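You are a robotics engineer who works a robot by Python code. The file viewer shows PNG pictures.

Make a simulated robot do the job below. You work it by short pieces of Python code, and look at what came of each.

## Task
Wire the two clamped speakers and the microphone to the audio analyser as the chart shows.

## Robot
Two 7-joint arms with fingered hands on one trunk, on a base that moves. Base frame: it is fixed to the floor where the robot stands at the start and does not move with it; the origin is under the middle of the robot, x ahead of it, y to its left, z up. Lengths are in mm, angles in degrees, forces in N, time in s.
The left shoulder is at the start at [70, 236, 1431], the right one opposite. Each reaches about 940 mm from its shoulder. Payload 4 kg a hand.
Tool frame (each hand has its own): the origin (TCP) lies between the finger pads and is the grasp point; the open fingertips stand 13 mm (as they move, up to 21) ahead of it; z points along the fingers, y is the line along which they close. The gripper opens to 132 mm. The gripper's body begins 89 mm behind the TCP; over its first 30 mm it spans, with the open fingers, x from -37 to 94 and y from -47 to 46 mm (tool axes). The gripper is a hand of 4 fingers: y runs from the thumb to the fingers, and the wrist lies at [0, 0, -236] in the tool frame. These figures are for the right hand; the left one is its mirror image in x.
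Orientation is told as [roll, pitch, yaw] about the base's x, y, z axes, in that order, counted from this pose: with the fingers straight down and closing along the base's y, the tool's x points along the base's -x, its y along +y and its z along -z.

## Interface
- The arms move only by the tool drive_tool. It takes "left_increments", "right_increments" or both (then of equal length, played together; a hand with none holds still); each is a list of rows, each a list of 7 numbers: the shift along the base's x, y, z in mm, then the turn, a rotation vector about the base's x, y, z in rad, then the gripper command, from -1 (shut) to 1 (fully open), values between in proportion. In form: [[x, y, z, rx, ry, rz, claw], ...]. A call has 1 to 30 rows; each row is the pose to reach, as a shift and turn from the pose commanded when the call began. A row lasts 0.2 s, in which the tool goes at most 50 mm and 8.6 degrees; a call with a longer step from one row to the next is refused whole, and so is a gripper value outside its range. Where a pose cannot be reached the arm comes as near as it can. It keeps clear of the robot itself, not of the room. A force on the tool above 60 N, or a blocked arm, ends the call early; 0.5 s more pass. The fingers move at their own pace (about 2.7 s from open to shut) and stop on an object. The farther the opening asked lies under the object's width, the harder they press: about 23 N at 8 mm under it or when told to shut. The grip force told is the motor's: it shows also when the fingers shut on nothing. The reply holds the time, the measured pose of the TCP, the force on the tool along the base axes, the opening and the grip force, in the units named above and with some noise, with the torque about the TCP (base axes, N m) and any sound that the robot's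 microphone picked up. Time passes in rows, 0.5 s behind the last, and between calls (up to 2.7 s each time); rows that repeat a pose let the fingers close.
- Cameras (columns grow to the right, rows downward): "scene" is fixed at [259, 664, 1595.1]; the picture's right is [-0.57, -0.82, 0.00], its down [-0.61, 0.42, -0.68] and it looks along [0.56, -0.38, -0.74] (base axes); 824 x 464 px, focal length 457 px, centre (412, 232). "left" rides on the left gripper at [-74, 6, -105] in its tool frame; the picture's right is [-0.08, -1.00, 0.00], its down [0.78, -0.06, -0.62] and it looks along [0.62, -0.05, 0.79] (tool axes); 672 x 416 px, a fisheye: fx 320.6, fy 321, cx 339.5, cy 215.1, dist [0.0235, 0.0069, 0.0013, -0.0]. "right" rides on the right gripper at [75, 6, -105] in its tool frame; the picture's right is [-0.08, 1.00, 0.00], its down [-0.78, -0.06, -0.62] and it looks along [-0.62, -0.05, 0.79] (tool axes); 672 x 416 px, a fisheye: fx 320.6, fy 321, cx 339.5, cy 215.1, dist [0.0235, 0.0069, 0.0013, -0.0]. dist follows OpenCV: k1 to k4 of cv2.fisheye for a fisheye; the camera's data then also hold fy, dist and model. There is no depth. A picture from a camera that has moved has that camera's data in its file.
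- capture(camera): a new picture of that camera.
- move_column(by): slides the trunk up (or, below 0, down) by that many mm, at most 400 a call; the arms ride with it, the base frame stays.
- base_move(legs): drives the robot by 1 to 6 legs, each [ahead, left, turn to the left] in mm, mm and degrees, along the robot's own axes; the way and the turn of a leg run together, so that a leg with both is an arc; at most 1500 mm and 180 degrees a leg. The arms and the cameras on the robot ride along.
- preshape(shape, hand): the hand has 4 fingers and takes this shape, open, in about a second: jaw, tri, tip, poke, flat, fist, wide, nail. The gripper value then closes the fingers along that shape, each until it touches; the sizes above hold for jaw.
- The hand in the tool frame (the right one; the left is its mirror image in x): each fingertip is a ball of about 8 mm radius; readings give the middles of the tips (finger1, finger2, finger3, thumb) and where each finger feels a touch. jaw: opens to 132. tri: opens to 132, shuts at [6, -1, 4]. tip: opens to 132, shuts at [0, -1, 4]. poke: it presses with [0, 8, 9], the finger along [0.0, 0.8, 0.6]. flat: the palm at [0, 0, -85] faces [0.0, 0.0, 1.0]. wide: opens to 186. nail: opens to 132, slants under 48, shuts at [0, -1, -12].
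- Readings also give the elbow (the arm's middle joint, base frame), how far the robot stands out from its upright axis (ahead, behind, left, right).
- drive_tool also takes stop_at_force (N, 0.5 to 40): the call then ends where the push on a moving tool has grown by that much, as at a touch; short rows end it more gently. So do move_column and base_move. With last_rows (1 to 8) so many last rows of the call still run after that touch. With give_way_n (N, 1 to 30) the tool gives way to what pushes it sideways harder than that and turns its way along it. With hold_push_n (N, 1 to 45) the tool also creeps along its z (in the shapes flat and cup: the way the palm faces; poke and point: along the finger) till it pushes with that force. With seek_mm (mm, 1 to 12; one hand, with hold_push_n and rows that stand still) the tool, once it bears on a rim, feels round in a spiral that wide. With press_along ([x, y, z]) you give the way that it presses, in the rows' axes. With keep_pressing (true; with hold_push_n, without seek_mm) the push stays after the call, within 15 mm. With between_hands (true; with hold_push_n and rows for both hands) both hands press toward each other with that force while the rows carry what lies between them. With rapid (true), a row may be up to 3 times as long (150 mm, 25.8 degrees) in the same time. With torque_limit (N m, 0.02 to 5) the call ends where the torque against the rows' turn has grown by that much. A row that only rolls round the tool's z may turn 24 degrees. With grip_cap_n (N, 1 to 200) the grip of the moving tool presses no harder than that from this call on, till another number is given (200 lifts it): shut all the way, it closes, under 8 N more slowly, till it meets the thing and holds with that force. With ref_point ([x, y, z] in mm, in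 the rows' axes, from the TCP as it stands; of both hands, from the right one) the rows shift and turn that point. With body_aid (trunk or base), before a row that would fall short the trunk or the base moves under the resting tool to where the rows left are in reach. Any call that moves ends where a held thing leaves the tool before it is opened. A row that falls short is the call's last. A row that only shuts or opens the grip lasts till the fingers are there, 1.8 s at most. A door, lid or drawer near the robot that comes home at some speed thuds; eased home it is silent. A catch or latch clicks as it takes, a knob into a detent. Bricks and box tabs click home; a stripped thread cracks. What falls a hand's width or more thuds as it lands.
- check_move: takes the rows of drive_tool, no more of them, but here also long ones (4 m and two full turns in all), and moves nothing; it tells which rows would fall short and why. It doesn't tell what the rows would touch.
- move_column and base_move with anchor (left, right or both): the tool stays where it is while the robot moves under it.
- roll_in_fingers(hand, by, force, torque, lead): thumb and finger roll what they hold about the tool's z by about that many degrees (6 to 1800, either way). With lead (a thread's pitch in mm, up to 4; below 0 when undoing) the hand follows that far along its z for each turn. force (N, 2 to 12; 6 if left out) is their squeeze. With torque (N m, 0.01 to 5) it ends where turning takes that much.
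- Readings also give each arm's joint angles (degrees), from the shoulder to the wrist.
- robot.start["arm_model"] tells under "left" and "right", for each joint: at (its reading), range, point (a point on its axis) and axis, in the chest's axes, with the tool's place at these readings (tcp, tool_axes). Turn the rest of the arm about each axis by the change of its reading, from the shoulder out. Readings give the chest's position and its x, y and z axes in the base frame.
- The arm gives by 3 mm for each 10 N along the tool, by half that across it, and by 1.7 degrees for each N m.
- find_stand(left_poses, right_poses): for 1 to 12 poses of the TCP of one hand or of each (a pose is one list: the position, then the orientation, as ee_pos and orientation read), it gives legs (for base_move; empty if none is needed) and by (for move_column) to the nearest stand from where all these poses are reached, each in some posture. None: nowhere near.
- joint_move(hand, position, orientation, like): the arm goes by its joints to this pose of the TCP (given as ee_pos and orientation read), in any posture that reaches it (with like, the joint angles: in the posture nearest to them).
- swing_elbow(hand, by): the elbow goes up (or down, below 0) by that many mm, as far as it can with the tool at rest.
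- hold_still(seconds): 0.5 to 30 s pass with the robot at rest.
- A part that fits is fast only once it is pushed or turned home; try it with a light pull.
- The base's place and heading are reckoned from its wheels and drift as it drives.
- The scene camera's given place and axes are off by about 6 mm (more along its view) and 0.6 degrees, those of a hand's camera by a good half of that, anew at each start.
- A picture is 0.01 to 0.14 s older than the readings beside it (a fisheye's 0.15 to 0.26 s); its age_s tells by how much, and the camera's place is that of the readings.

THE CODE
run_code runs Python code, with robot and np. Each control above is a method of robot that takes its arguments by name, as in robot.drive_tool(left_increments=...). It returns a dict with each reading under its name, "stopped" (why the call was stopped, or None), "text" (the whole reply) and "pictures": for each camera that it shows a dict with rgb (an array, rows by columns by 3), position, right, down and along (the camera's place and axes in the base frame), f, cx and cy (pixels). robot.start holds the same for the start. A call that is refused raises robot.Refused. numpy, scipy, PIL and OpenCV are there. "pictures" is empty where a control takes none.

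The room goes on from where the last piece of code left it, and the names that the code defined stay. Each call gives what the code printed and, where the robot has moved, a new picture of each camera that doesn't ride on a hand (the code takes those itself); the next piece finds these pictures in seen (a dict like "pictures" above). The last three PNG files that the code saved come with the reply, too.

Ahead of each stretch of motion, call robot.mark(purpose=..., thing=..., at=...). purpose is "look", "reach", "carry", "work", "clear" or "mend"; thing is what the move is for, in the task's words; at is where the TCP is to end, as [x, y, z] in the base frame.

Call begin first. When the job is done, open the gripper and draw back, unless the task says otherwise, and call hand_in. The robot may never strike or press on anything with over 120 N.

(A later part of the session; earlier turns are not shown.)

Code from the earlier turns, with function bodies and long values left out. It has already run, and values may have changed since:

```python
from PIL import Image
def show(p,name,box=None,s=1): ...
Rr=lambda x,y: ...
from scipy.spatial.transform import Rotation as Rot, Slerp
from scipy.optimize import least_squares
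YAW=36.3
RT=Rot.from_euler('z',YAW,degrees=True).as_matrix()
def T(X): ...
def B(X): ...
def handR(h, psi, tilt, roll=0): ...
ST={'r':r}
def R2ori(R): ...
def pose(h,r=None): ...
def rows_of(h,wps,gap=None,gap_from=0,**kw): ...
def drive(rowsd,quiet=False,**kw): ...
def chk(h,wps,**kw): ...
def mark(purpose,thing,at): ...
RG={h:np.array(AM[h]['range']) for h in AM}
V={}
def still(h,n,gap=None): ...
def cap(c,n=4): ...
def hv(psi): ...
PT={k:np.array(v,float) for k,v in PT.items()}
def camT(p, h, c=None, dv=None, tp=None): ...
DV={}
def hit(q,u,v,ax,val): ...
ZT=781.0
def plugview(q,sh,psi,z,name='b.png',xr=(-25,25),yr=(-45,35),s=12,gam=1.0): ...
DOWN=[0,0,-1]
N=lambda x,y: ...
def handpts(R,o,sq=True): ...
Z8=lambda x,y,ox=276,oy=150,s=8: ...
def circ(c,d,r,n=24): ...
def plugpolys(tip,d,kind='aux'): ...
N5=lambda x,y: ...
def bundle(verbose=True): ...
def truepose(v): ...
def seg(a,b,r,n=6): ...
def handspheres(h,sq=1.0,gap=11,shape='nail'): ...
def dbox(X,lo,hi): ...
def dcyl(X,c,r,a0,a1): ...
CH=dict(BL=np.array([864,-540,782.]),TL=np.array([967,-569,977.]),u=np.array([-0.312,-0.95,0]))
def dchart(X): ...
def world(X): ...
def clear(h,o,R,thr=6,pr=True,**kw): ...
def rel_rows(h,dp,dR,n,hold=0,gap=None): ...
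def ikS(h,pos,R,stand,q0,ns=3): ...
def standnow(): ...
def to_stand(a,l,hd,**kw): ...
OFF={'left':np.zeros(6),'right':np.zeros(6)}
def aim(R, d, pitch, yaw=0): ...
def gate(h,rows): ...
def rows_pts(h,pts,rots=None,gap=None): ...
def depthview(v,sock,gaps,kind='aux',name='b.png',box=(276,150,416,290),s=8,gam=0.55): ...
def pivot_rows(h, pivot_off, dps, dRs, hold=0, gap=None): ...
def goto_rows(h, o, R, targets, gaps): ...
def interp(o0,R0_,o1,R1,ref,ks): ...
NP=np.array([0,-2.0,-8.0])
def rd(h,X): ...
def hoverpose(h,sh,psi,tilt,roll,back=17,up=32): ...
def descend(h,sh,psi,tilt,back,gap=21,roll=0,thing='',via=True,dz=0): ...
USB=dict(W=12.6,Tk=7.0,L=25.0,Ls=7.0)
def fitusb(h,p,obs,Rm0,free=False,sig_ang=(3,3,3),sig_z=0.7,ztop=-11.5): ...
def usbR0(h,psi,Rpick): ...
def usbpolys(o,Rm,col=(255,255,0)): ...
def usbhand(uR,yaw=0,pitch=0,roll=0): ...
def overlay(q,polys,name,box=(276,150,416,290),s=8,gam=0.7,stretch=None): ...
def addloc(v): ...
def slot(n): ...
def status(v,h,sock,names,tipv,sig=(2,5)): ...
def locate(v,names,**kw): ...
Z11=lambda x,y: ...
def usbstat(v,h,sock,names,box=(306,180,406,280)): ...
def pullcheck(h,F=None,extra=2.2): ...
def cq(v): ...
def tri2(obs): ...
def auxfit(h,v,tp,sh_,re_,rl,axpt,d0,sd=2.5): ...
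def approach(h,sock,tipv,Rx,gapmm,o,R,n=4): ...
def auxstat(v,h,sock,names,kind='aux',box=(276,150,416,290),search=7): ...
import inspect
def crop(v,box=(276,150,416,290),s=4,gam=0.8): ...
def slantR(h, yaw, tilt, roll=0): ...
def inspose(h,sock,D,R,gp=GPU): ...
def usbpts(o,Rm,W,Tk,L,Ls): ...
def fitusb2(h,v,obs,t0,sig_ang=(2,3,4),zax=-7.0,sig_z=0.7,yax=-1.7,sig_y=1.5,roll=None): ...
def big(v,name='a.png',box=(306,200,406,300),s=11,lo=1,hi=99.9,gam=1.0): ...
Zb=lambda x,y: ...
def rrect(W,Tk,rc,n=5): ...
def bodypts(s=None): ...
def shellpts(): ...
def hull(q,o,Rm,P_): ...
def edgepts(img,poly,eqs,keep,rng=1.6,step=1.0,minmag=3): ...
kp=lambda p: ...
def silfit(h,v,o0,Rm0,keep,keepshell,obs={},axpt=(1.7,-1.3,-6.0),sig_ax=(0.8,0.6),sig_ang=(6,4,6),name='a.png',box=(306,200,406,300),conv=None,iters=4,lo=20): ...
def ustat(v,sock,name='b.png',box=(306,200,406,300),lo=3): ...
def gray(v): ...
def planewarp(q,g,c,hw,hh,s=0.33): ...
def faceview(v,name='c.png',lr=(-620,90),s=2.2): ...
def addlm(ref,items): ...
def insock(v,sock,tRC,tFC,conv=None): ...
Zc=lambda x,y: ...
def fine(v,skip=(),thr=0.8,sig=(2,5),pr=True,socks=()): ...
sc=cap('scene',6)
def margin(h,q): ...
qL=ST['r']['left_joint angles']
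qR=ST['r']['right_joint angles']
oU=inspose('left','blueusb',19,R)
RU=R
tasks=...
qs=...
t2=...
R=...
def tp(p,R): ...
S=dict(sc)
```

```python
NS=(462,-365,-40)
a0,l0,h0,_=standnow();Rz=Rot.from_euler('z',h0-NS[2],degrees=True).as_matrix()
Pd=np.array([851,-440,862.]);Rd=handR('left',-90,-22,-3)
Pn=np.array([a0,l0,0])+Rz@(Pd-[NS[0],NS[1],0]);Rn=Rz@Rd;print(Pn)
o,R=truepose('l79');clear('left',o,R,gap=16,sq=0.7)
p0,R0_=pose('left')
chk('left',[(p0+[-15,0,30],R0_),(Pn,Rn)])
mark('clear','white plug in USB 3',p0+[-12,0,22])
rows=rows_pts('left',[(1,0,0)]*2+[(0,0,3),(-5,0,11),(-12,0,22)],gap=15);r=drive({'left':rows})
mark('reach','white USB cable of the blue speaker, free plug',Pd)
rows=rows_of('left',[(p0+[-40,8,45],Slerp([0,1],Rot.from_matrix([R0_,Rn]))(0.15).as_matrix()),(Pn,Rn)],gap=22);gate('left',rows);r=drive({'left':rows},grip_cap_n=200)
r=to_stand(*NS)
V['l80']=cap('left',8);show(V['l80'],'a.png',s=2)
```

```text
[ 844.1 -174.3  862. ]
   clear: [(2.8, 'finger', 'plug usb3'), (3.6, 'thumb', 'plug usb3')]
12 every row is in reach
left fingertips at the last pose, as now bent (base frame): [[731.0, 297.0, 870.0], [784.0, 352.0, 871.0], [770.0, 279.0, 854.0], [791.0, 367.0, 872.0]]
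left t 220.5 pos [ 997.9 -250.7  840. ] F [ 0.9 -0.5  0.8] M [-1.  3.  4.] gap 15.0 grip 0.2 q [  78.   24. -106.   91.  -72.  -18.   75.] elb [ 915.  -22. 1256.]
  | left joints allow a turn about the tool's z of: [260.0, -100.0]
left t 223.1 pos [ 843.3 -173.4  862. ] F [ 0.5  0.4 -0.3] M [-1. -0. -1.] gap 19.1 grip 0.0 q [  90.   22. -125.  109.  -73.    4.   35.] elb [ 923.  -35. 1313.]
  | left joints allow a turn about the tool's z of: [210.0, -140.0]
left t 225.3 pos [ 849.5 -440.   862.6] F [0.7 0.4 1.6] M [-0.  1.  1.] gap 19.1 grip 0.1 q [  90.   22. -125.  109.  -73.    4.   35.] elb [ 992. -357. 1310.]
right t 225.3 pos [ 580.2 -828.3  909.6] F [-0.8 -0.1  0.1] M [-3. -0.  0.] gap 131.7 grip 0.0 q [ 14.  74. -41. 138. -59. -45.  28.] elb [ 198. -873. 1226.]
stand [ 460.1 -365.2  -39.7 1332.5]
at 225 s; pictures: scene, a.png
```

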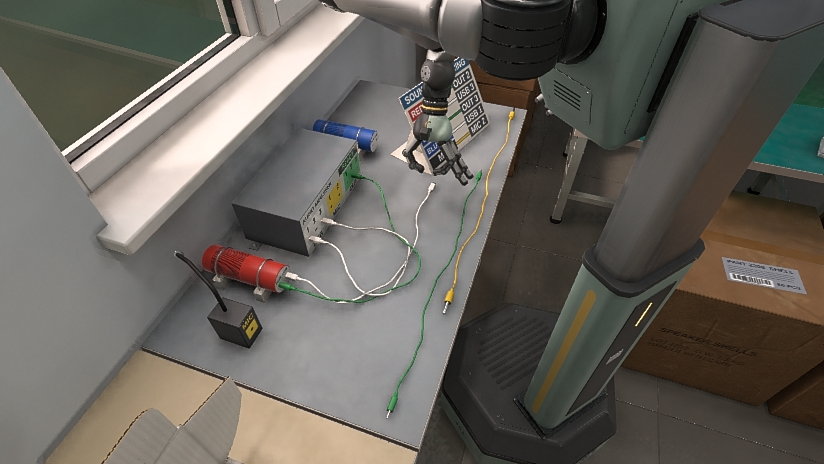

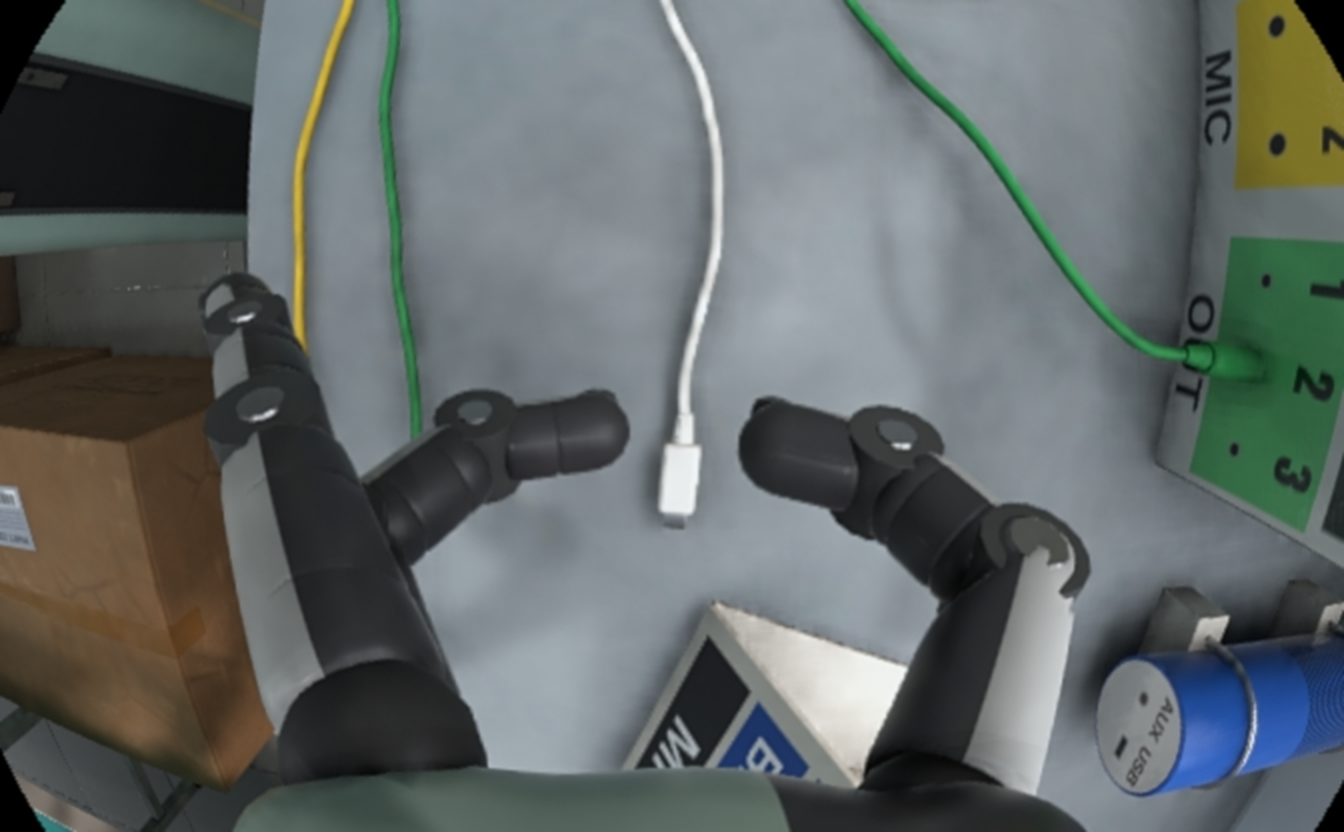

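```python
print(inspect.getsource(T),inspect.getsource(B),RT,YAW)
V['l80']=cap('left',20)
o,R=locate('l80',['mic2','mic1','out1','out3','blueaux','blueusb'],sig=(8,15),search=12)
q=camT(V['l80'],'left',dv=DV['l80'])
plugview(q,(851,-494),-90,ZT+7,yr=(-55,25));print(hit(q,*Rr(713,602),2,783))
```

```text
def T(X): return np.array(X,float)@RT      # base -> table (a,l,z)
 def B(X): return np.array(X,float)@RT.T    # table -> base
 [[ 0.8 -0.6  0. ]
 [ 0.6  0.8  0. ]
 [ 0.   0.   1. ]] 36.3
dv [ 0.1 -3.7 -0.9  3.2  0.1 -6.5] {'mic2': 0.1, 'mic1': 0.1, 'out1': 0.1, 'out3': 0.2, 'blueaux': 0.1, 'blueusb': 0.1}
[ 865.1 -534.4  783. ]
at 225 s; pictures: b.png
```

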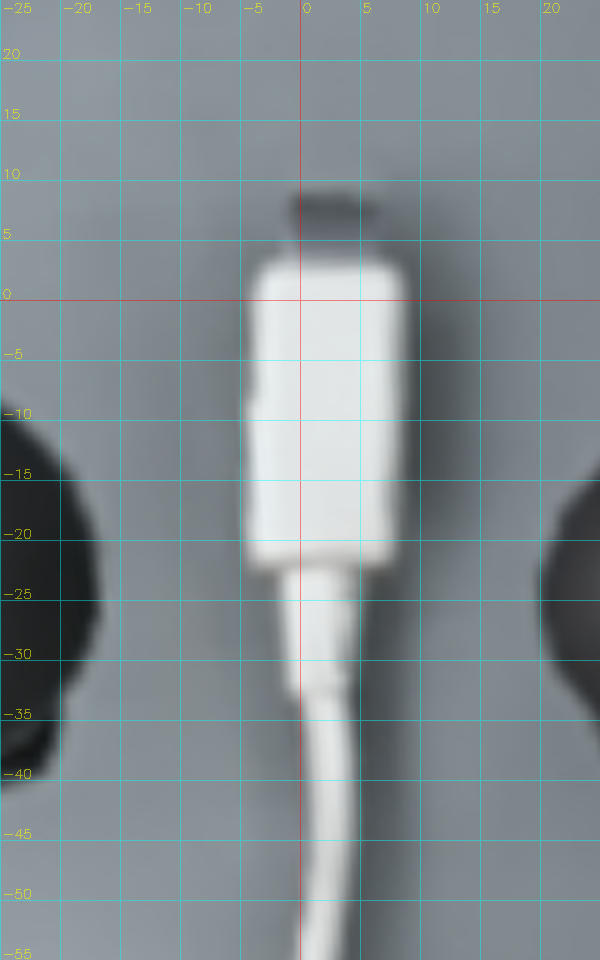

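```python
OFF['left']=np.array([0.2,-3.7,-0.7,0,0,-5.0])
sh=(849.0,-497.1)
R=handR('left',-91,-22,-3);clear('left',np.array([849,-478.5,786])-R@NP,R,sq=0,gap=21,thr=15)
r=descend('left',sh,-91+0.3,-22,18.5,gap=20,roll=-3,thing='white USB cable of the blue speaker, free plug')
V['l81']=cap('left',12)
plugview(camT(V['l81'],'left',dv=OFF['left']),sh,-91,ZT+7,yr=(-55,25))
Image.fromarray(crop('l81',s=8)).save('a.png');print(r['left_fingertips'])
```

```text
clear: [(-3.9, 'spNdist', 'table'), (-0.9, 'thumb', 'table'), (0.3, 'finger', 'table'), (8.6, 'palm', 'chart'), (13.3, 'spCdist', 'table')]
expected [ 846.7 -471.9  780.1]
STOPPED stopped in row 12 (left hand): the force on the tool changed by as much as was asked; the commanded pose now lies on the row's line, as far along as the tool got
left t 229.7 pos [ 846.  -470.6  785.4] F [-0.4 -0.4  0.3] M [ 1.  0. -2.] gap 19.1 grip 0.0 q [  81.   14. -127.   93.  -69.    2.   28.] elb [ 965. -392. 1256.]
  | left joints allow a turn about the tool's z of: [210.0, -150.0]
  | stopped in row 12 (left hand): the force on the tool changed by as much as was asked; the commanded pose now lies on the row's line, as far along as the tool got
[[-23.5, 94.4, -5.7], [0.1, 18.6, -11.0], [22.9, 100.8, -10.6], [-0.5, -19.4, -12.1]]
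at 230 s; pictures: scene, b.png, a.png
```

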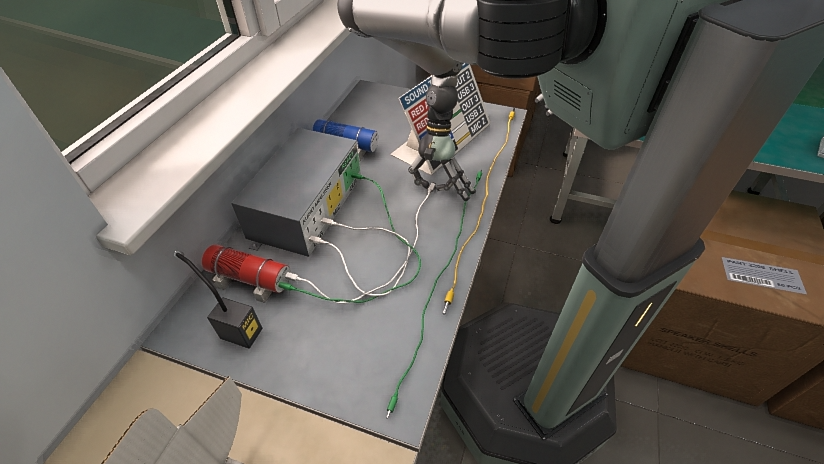

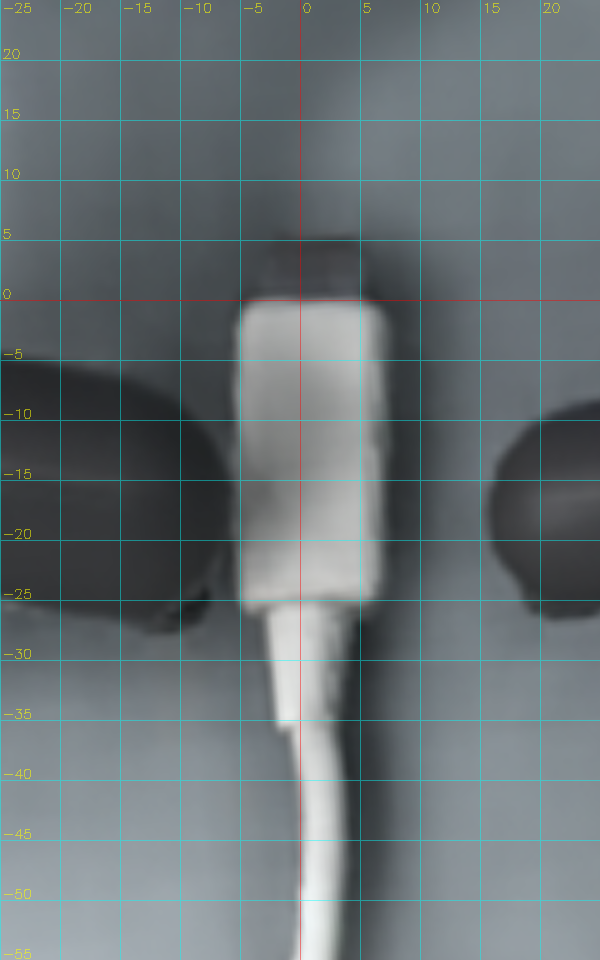

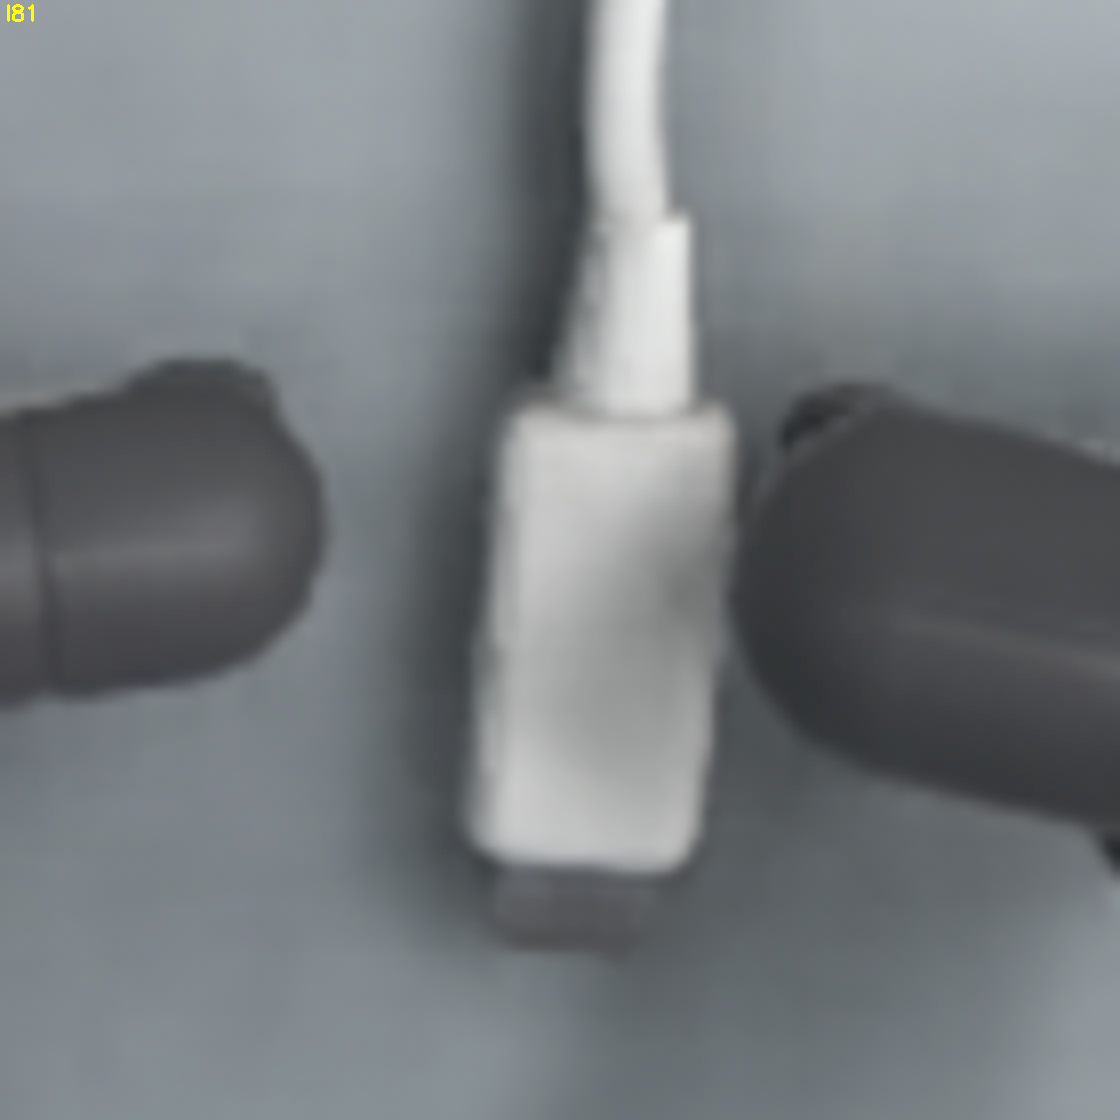

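```python
pts=[(1.2,-0.3,-1.5),(2.2,-0.6,-3),(2.2,-0.6,-4.3),(2.2,-0.6,-5.5),(2.2,-0.6,-6.5),(2.2,-0.6,-7.5),(2.2,-0.6,-7.5)]
r=drive({'left':rows_pts('left',pts)},stop_at_force=6);print(r['left_fingertips'])
V['l82']=cap('left',12)
plugview(camT(V['l82'],'left',dv=OFF['left']),sh,-91,ZT+7,yr=(-55,25))
```

```text
left t 231.6 pos [ 850.2 -470.7  780.9] F [1.8 1.6 5.5] M [-10.  16.  -4.] gap 19.1 grip 0.0 q [  80.   14. -127.   92.  -68.    2.   27.] elb [ 966. -395. 1253.]
  | left_touch: [-, -, -, [5.5, -20.2, -4.4]]
  | left joints allow a turn about the tool's z of: [200.0, -150.0]
[[-23.5, 94.4, -5.7], [0.1, 18.6, -11.0], [22.4, 103.6, -13.3], [0.2, -19.3, -13.1]]
at 232 s; pictures: scene, b.png
```

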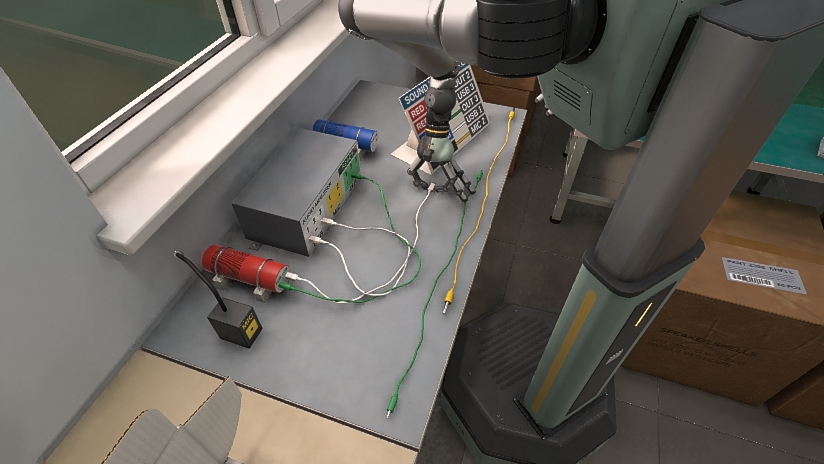

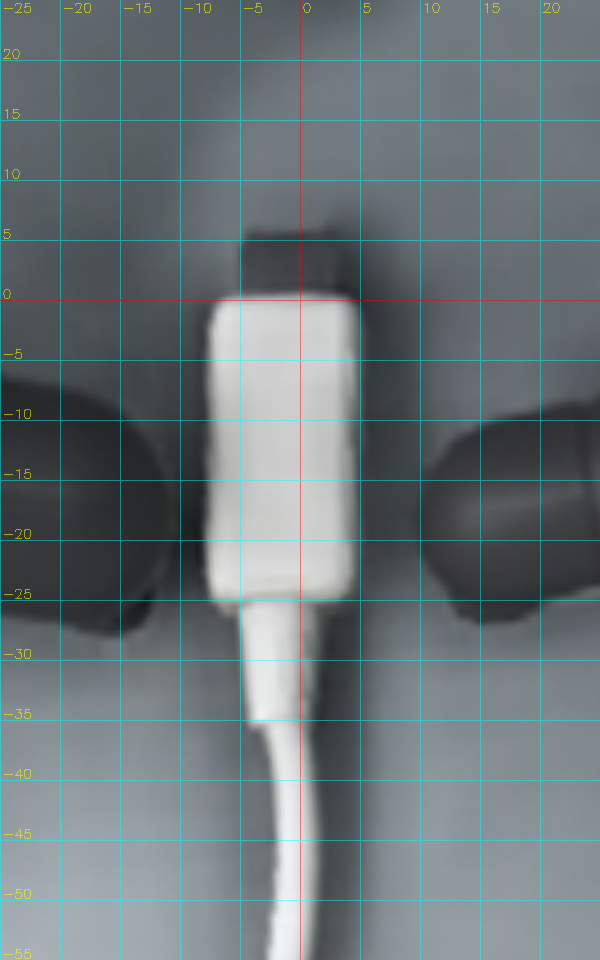

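```python
r=drive({'left':still('left',4,gap=4)},hold_push_n=6,press_along=DOWN);print(r['left_fingertips'])
V['l83']=cap('left',12)
p0=pose('left')[0]
mark('carry','white USB plug to BLUE USB',p0+[10,12,45])
r=drive({'left':rows_pts('left',[(0,0,6),(0,1,14),(2,4,23),(6,8,34),(12,12,44),(12,12,44)])});print(r['left_fingertips'])
V['l84']=cap('left',12)
Image.fromarray(np.hstack([crop('l83',s=6),crop('l84',s=6)])).save('a.png');show(V['l84'],'b.png',s=2)
```

```text
left t 233.5 pos [ 849.1 -472.   780. ] F [-1.3  0.9  5.3] M [-9. 24. -7.] gap 6.6 grip 9.0 q [  80.   14. -127.   92.  -68.    2.   26.] elb [ 964. -395. 1252.]
  | left_touch: [-, [-0.9, 4.8, -9.8], -, [0.8, -7.6, -9.1]]
  | left joints allow a turn about the tool's z of: [200.0, -150.0]
[[-23.1, 81.8, 1.8], [0.1, 11.0, -11.4], [23.2, 102.0, -12.1], [0.7, -13.6, -13.1]]
left t 234.9 pos [ 861.8 -458.6  823.4] F [ 0.7 -0.2  0.2] M [0. 4. 1.] gap 6.5 grip 3.5 q [  85.   18. -126.   99.  -72.    3.   28.] elb [ 978. -372. 1285.]
  | left_touch: [-, [0.4, 5.5, -8.5], -, [0.7, -7.8, -10.5]]
  | left joints allow a turn about the tool's z of: [210.0, -140.0]
[[-23.0, 86.6, -1.0], [0.4, 11.0, -9.7], [23.3, 89.3, -2.4], [0.1, -15.2, -12.0]]
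at 235 s; pictures: scene, a.png, b.png
```

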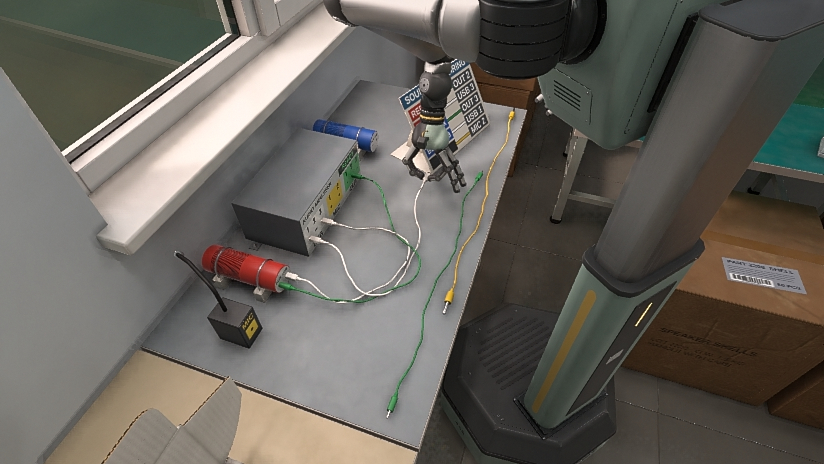

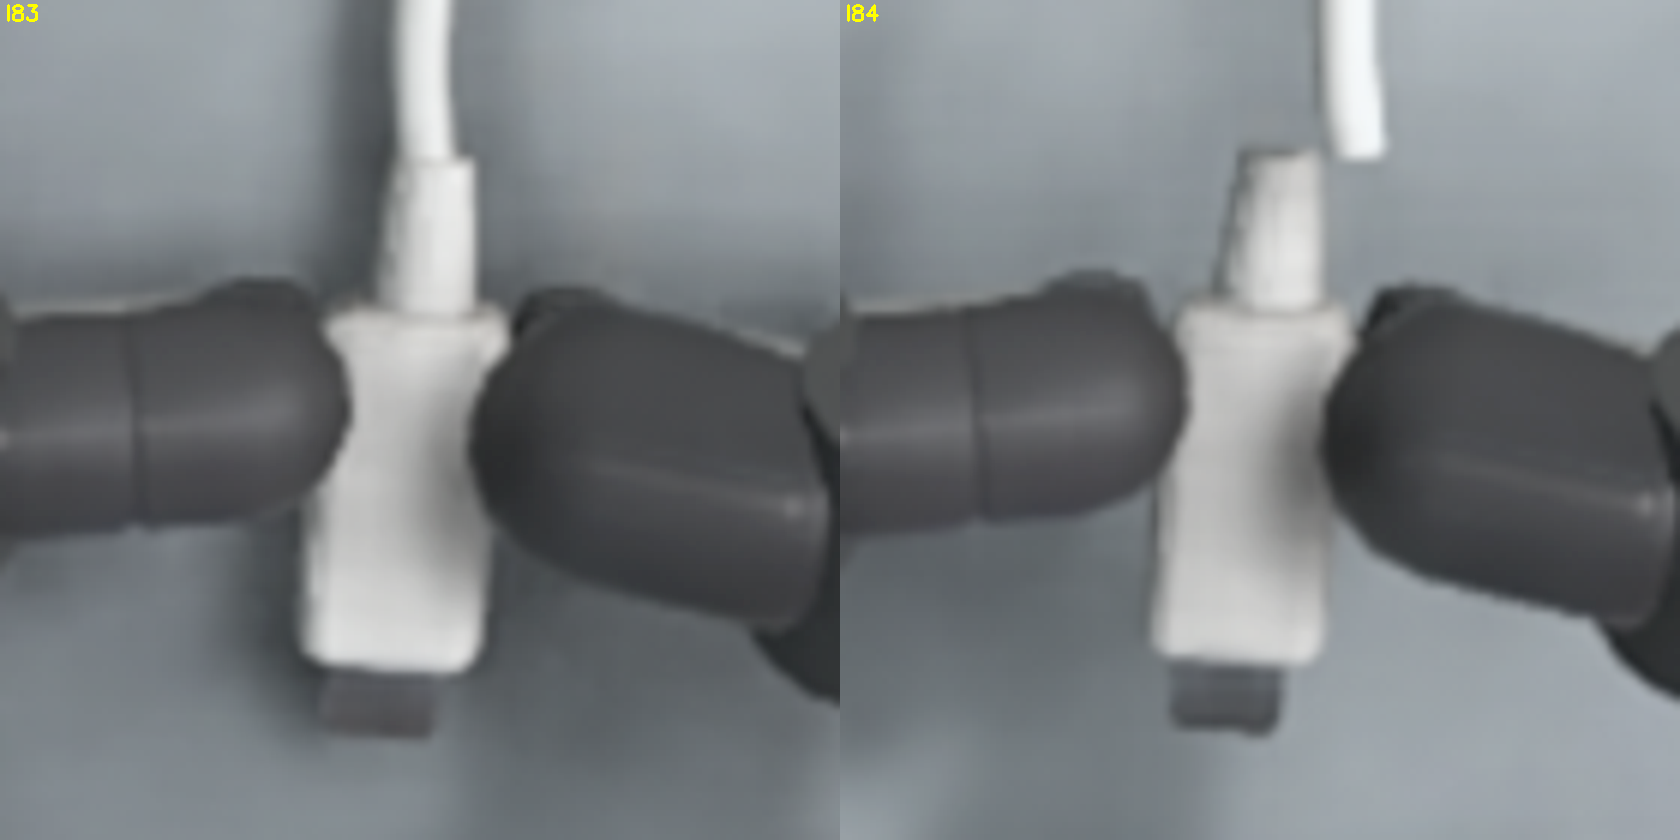

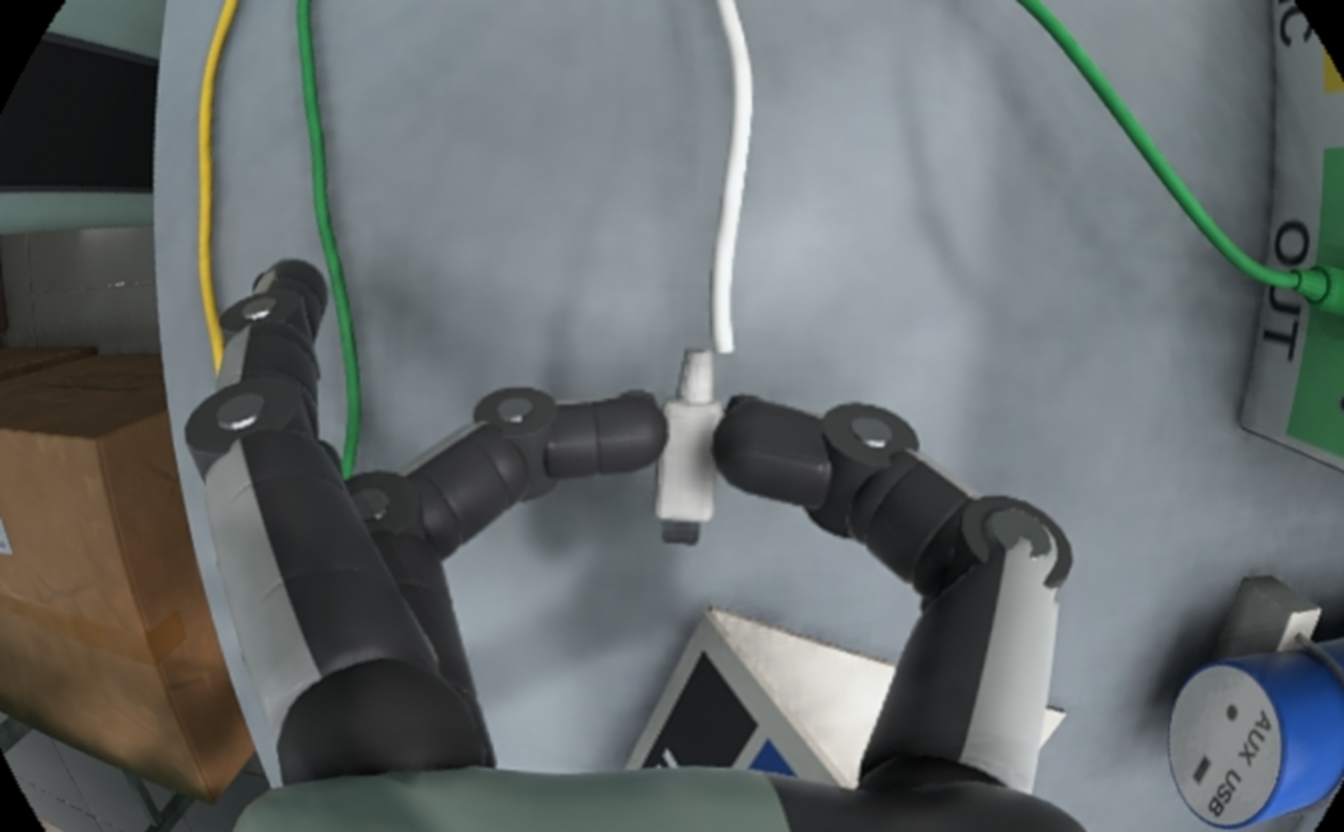

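```python
V['l85']=cap('left',12);p=robot.capture(camera='left');print({k:v for k,v in p['pictures']['left'].items() if k=='age_s'},p['text'][:300])
Image.fromarray(crop('l85',s=8)).save('a.png');sc=cap('scene',4);show(sc,'b.png',box=(350,120,500,260),s=7)
```

```text
{'age_s': 0.259} taken
at 235 s; pictures: a.png, b.png
```

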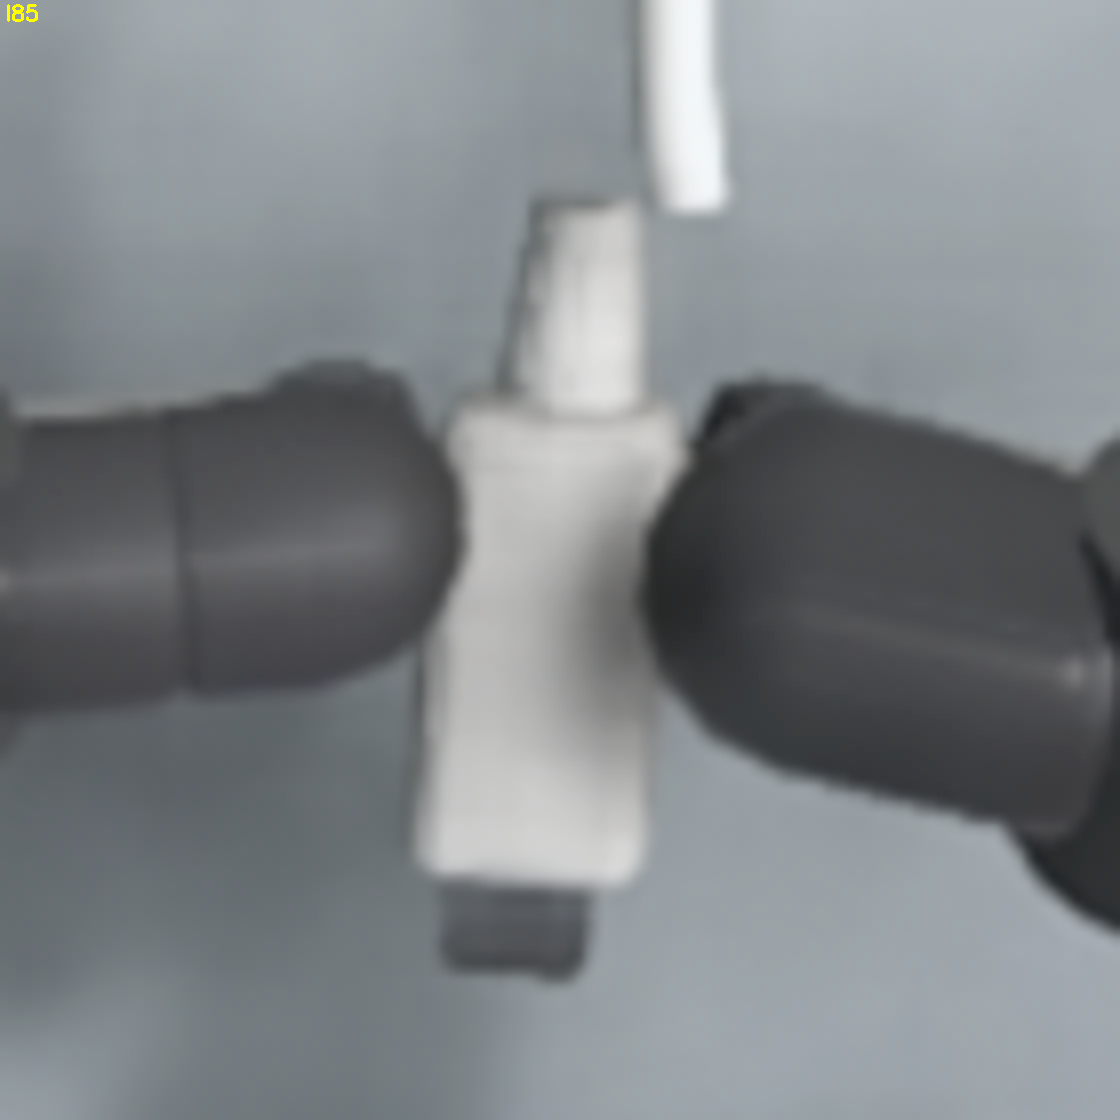

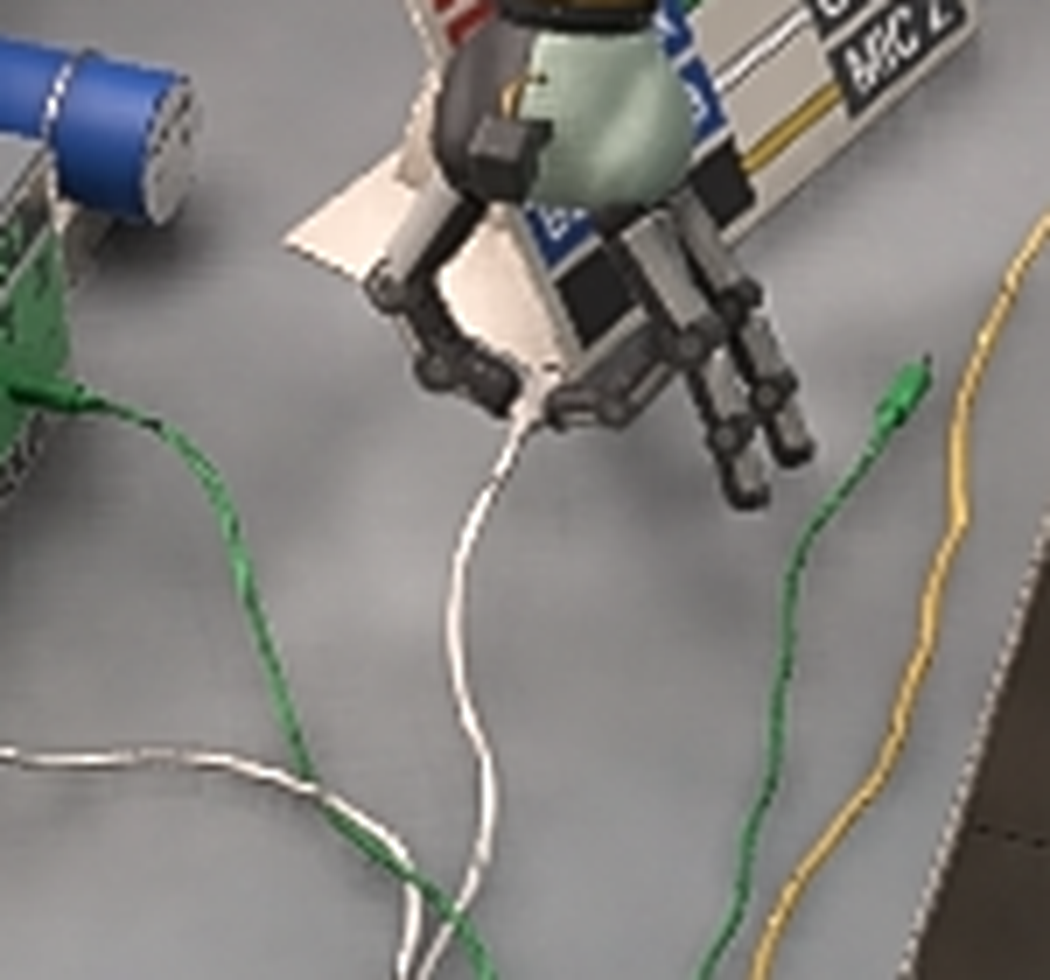

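```python
USB['Ls']=7.2
Rm0=usbR0('left',0,handR('left',0,-22,-3))
kb=lambda p:p[1]>240
a=silfit('left','l83',np.array([0,-1.4,-6.8])+19*Rm0[:,0],Rm0,kb,lambda p:True,dict(tRC=(565,422)),axpt=(0,-1.4,-6.8),conv=Z8,name='b.png',lo=3,box=(306,185,406,285),sig_ang=(3,1,4),sig_ax=(1,1.5))
uo,uR,utip=silfit('left','l85',a[0],a[1],kb,lambda p:True,dict(tRC=(568,420)),axpt=a[0]-19*a[1][:,0]+[0,0,0.7],conv=Z8,name='a.png',lo=3,box=(306,185,406,285),sig_ang=(4,2.5,4),sig_ax=(1,0.8))
print(utip)
_world0=world;_hs0=handspheres
def world(X):
    d=_world0(X);w=np.array([0.95,-0.312,0]);Y=(X-CH['BL'])@np.stack([CH['u'],w,[0,0,1]],1)
    d['gusset']=np.maximum(dbox(Y,(55,0,0),(62,135,180)),(Y[:,2]*0.55-Y[:,1])*0.87)
    return d
def handspheres(h,plug=None,**kw):
    out=_hs0(h,**kw);sx=-1 if h=='left' else 1
    out['neckbox']=[(np.array([-sx*45,y,z],float),12) for y in (-8,8) for z in (-150,-170)]
    if plug is not None: out['plug']=plug
    return out
def mkfast(h,plug=None,**kw):
    sp=[(nm,)+s for nm,v in handspheres(h,plug=plug,**kw).items() for s in v];C=np.array([s[1] for s in sp]);rr=np.array([s[2] for s in sp]);nms=[s[0] for s in sp]
    def f(o,R,skip=()):
        W=world(o+C@R.T);best=(1e9,)
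        for k,d in W.items():
            if k in skip: continue
            j=(d-rr).argmin()
            if d[j]-rr[j]<best[0]: best=(round(float(d[j]-rr[j]),1),nms[j],k)
        return best
    return f
pl=[(uo+uR@[x,y,0],3.6) for x in (-3,-12,-22) for y in (-2.7,2.7)]+[(utip-1.3*uR[:,0]+y*uR[:,1],1.3) for y in (-3,3)]
cf=mkfast('left',plug=pl,sq=0.8,gap=11)
for so,rl in ((-7,0),(2,0),(5,0),(5,-6),(8,-10),(8,-15)):
    R=usbhand(uR,roll=rl);o=PT['blueusb']-[so,0,0]-R@utip;print(so,rl,cf(o,R),cf(o,R,skip=('blue',)))
```

```text
shoulder [ 20.2  -0.4 -13. ] tilt -20.8 yaw 2.9 roll -1.7 bias -0.23 n 43 36 last res [-0.1  0.9 -0.8  1.1 -0.7 -0.5  1.3 -0.6]
shoulder [ 20.9  -0.9 -12. ] tilt -20.3 yaw 1.8 roll -1.9 bias -0.58 n 39 39 last res [-0.1  0.4  0.2  0.2  0.3 -1.2  0.8 -0.1]
[ 27.6  -0.6 -14.5]
-7 0 (-6.3, 'plug', 'blue') (10.3, 'cam', 'chart')
2 0 (2.7, 'plug', 'blue') (2.8, 'cam', 'chart')
5 0 (0.3, 'cam', 'chart') (0.3, 'cam', 'chart')
5 -6 (-0.7, 'cam', 'chart') (-0.7, 'cam', 'chart')
8 -10 (-3.3, 'cam', 'chart') (-3.3, 'cam', 'chart')
8 -15 (-2.5, 'cam', 'chart') (-2.5, 'cam', 'chart')
at 235 s; pictures: b.png, a.png
```

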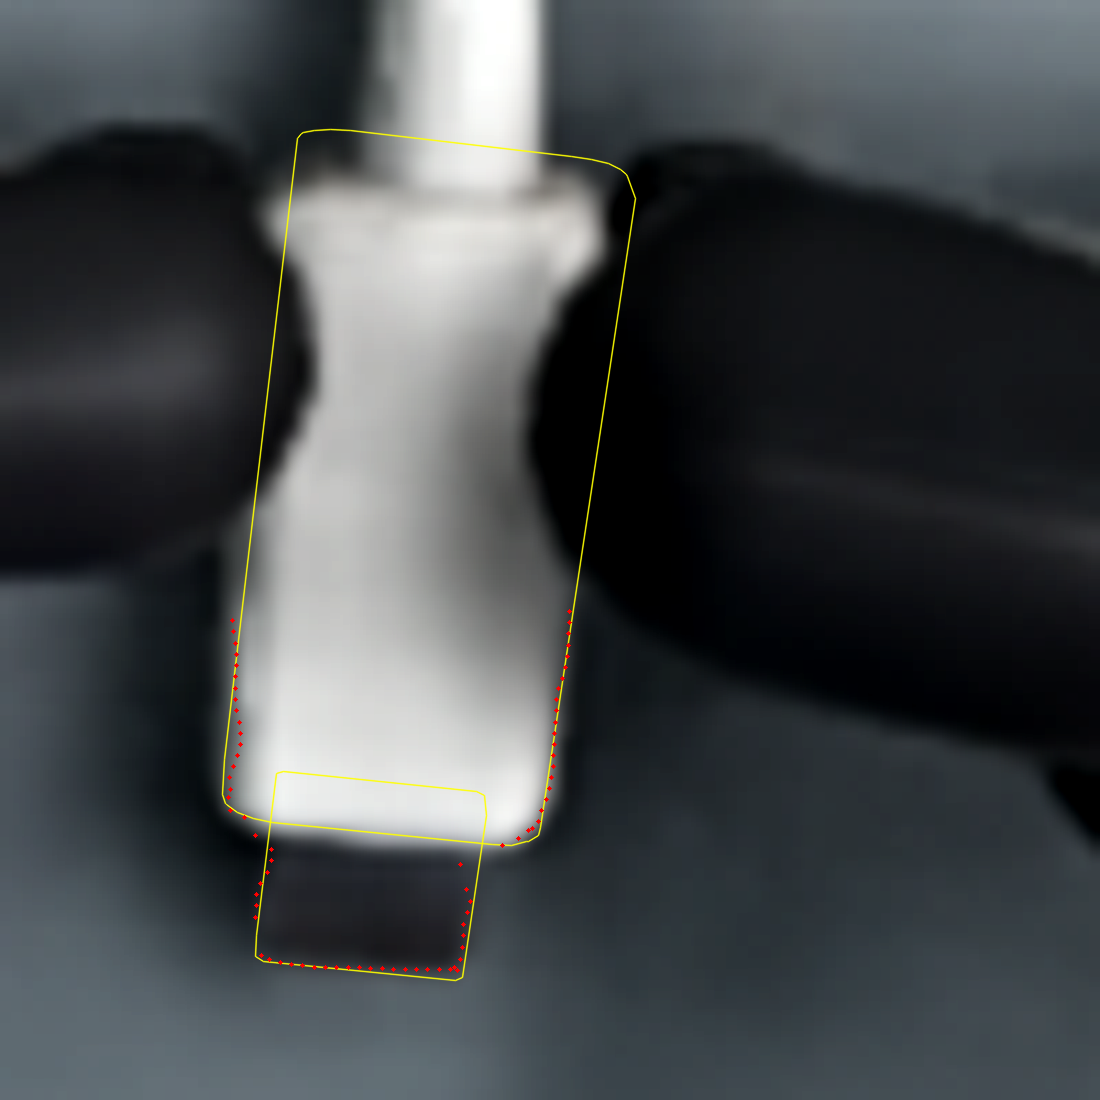

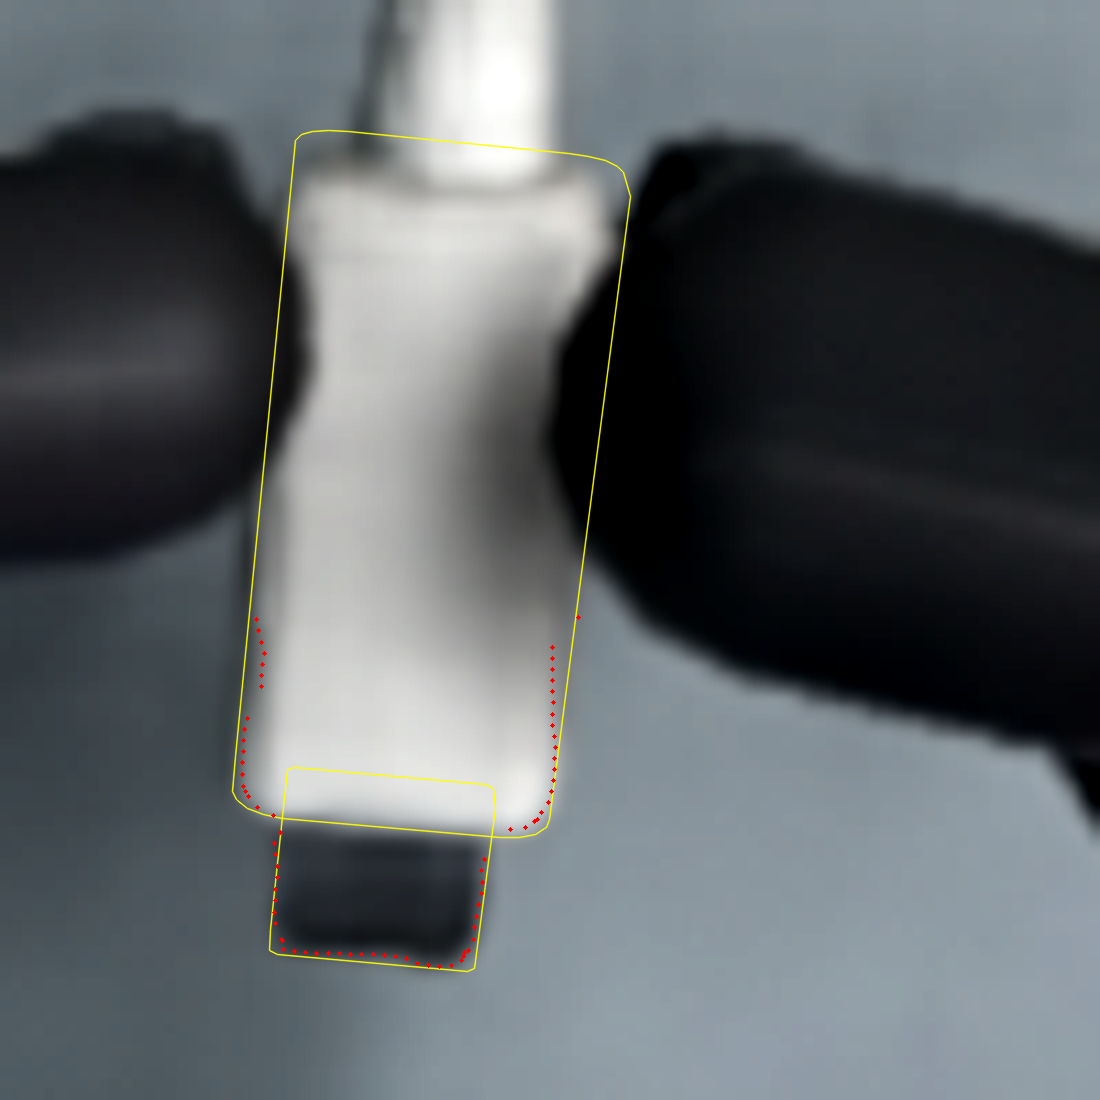

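```python
p0,R0_=pose('left');p0t=p0+OFF['left'][:3]
RF=usbhand(uR,pitch=-6);oF=PT['blueusb']-[5,0,0]-RF@utip;print(oF,cf(oF,RF))
def wp(x): return np.array(x[:3]),handR('left',x[3],x[4],x[5])
def pathc(W,n=7):
    m=(1e9,);L=0
    for (a,Ra),(b_,Rb) in zip(W[:-1],W[1:]):
        sl=Slerp([0,1],Rot.from_matrix([Ra,Rb]));L+=np.linalg.norm(b_-a)+1.0*np.degrees(Rot.from_matrix(Rb@Ra.T).magnitude())
        for k in np.linspace(0,1,n+1)[1:]:
            c=cf(a+(b_-a)*k,sl(k).as_matrix())
            if c[0]<m[0]: m=c
    return m,L
X=np.array([[940,-440,850,-35,-22,-3],[995,-500,850,-15,-24,-12],[1005,-555,840,-8,-27,-8]],float)
def cost(X):
    m,L=pathc([(p0t,R0_)]+[wp(x) for x in X]+[(oF,RF)]);return -min(m[0],9)*20+L+50*max(0,-28-X[:,4].min()),m,L
best=cost(X);rng=np.random.default_rng(0);import time;t0=time.time()
while time.time()-t0<40:
    Y=X.copy();i=rng.integers(3);Y[i]+=rng.normal(size=6)*[6,8,6,5,2,4]*rng.choice([0.3,1,2]);c=cost(Y)
    if c[0]<best[0]: best=c;X=Y
print(best,X)
W=[wp(x) for x in X]+[(oF,RF)];print(pathc([(p0t,R0_)]+W,20))
wps=[(p-OFF['left'][:3],R) for p,R in W];chk('left',wps,vmax=22,blend=False)
```

```text
[1006.7 -583.2  822.7] (5.7, 'plug', 'blue')
(np.float64(243.67457221278215), (4.3, 'spNdist', 'chart'), np.float64(329.67457221278215)) [[ 958.6 -461.1  840.5  -31.3  -21.2   -5.4]
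 [ 968.8 -476.5  838.3  -11.5  -24.9   -4.1]
 [1008.1 -544.7  834.     1.8  -25.9   -2.1]]
((0.9, 'spNdist', 'chart'), np.float64(329.67457221278215))
19 every row is in reach
left fingertips at the last pose, as now bent (base frame): [[1192.0, 48.0, 834.0], [1165.0, 122.0, 831.0], [1227.0, 71.0, 814.0], [1149.0, 143.0, 832.0]]
at 235 s; pictures: scene
```

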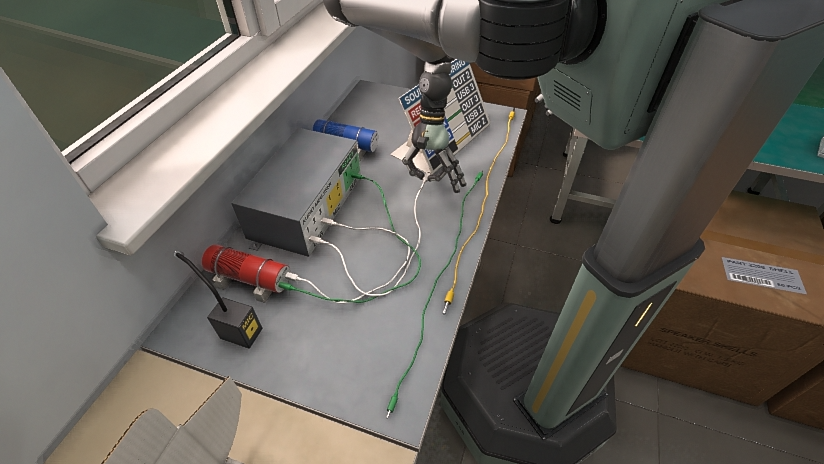

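```python
def mkall(h,plug=None,**kw):
    sp=[(nm,)+s for nm,v in handspheres(h,plug=plug,**kw).items() for s in v];C=np.array([s[1] for s in sp]);rr=np.array([s[2] for s in sp]);nms=np.array([s[0] for s in sp])
    rr2=rr-np.where(nms=='plug',5,0)
    def f(O,Rs):
        X=(O[:,None,:]+np.einsum('nij,kj->nki',Rs,C)).reshape(-1,3);W=world(X)
        return {k:(d.reshape(len(O),-1)-rr2) for k,d in W.items()}
    return f,nms
fa,nms=mkall('left',plug=pl,sq=0.8,gap=11)
def samples(W,n):
    O=[];Rs=[]
    for (a,Ra),(b_,Rb) in zip(W[:-1],W[1:]):
        k=np.linspace(0,1,n+1)[1:];O+=list(a+(b_-a)*k[:,None]);Rs+=list(Slerp([0,1],Rot.from_matrix([Ra,Rb]))(k).as_matrix())
    return np.array(O),np.array(Rs)
def planpath(start,end,X0,fa,want=13,n=8,tmin=-28,wl=0.03):
    def res(x):
        X=x.reshape(-1,6);W=[start]+[wp(x) for x in X]+[end];O,Rs=samples(W,n);D=fa(O,Rs)
        r=[np.maximum(0,want-d.min(1)) for d in D.values()]
        seg=[np.r_[b_-a,1.3*np.degrees(Rot.from_matrix(Rb@Ra.T).as_rotvec())] for (a,Ra),(b_,Rb) in zip(W[:-1],W[1:])]
        return np.r_[np.concatenate(r),wl*np.concatenate(seg),2*np.maximum(0,tmin-X[:,4])]
    s=least_squares(res,np.array(X0,float).ravel(),diff_step=None,max_nfev=40);X=s.x.reshape(-1,6);W=[start]+[wp(x) for x in X]+[end];return X,W
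def pathreport(W,fa,nms):
    O,Rs=samples(W,20);D=fa(O,Rs)
    print([(round(float(d.min()),1),str(nms[d.min(0).argmin()]),k,round(d.min(1).argmin()/20,2)) for k,d in D.items() if d.min()<16])
X,W=planpath((p0t,R0_),(oF,RF),[[915,-435,850,-55,-20,-3],[975,-465,850,-20,-22,-5],[1000,-520,850,-8,-26,-5],[1006,-560,838,-2,-27,-3]],fa)
print(X);pathreport(W,fa,nms)
wps=[(p-OFF['left'][:3],R) for p,R in W[1:]];chk('left',wps,vmax=22,blend=False)
```

```text
[[ 927.8 -446.8  830.4  -61.4  -18.4   -2.5]
 [ 978.9 -463.9  841.8  -29.8  -15.9   -4.7]
 [1006.4 -521.6  873.3   16.3  -26.    -6. ]
 [1003.4 -578.2  801.1    3.6  -28.6  -15.3]]
[(12.4, 'palm', 'ana', np.float64(3.4)), (10.7, 'plug', 'blue', np.float64(4.95)), (9.3, 'cam', 'chart', np.float64(4.9)), (12.5, 'spCdist', 'gusset', np.float64(3.75))]
23 every row is in reach
left fingertips at the last pose, as now bent (base frame): [[1192.0, 48.0, 834.0], [1165.0, 122.0, 831.0], [1227.0, 71.0, 814.0], [1149.0, 143.0, 832.0]]
at 235 s; pictures: scene
```

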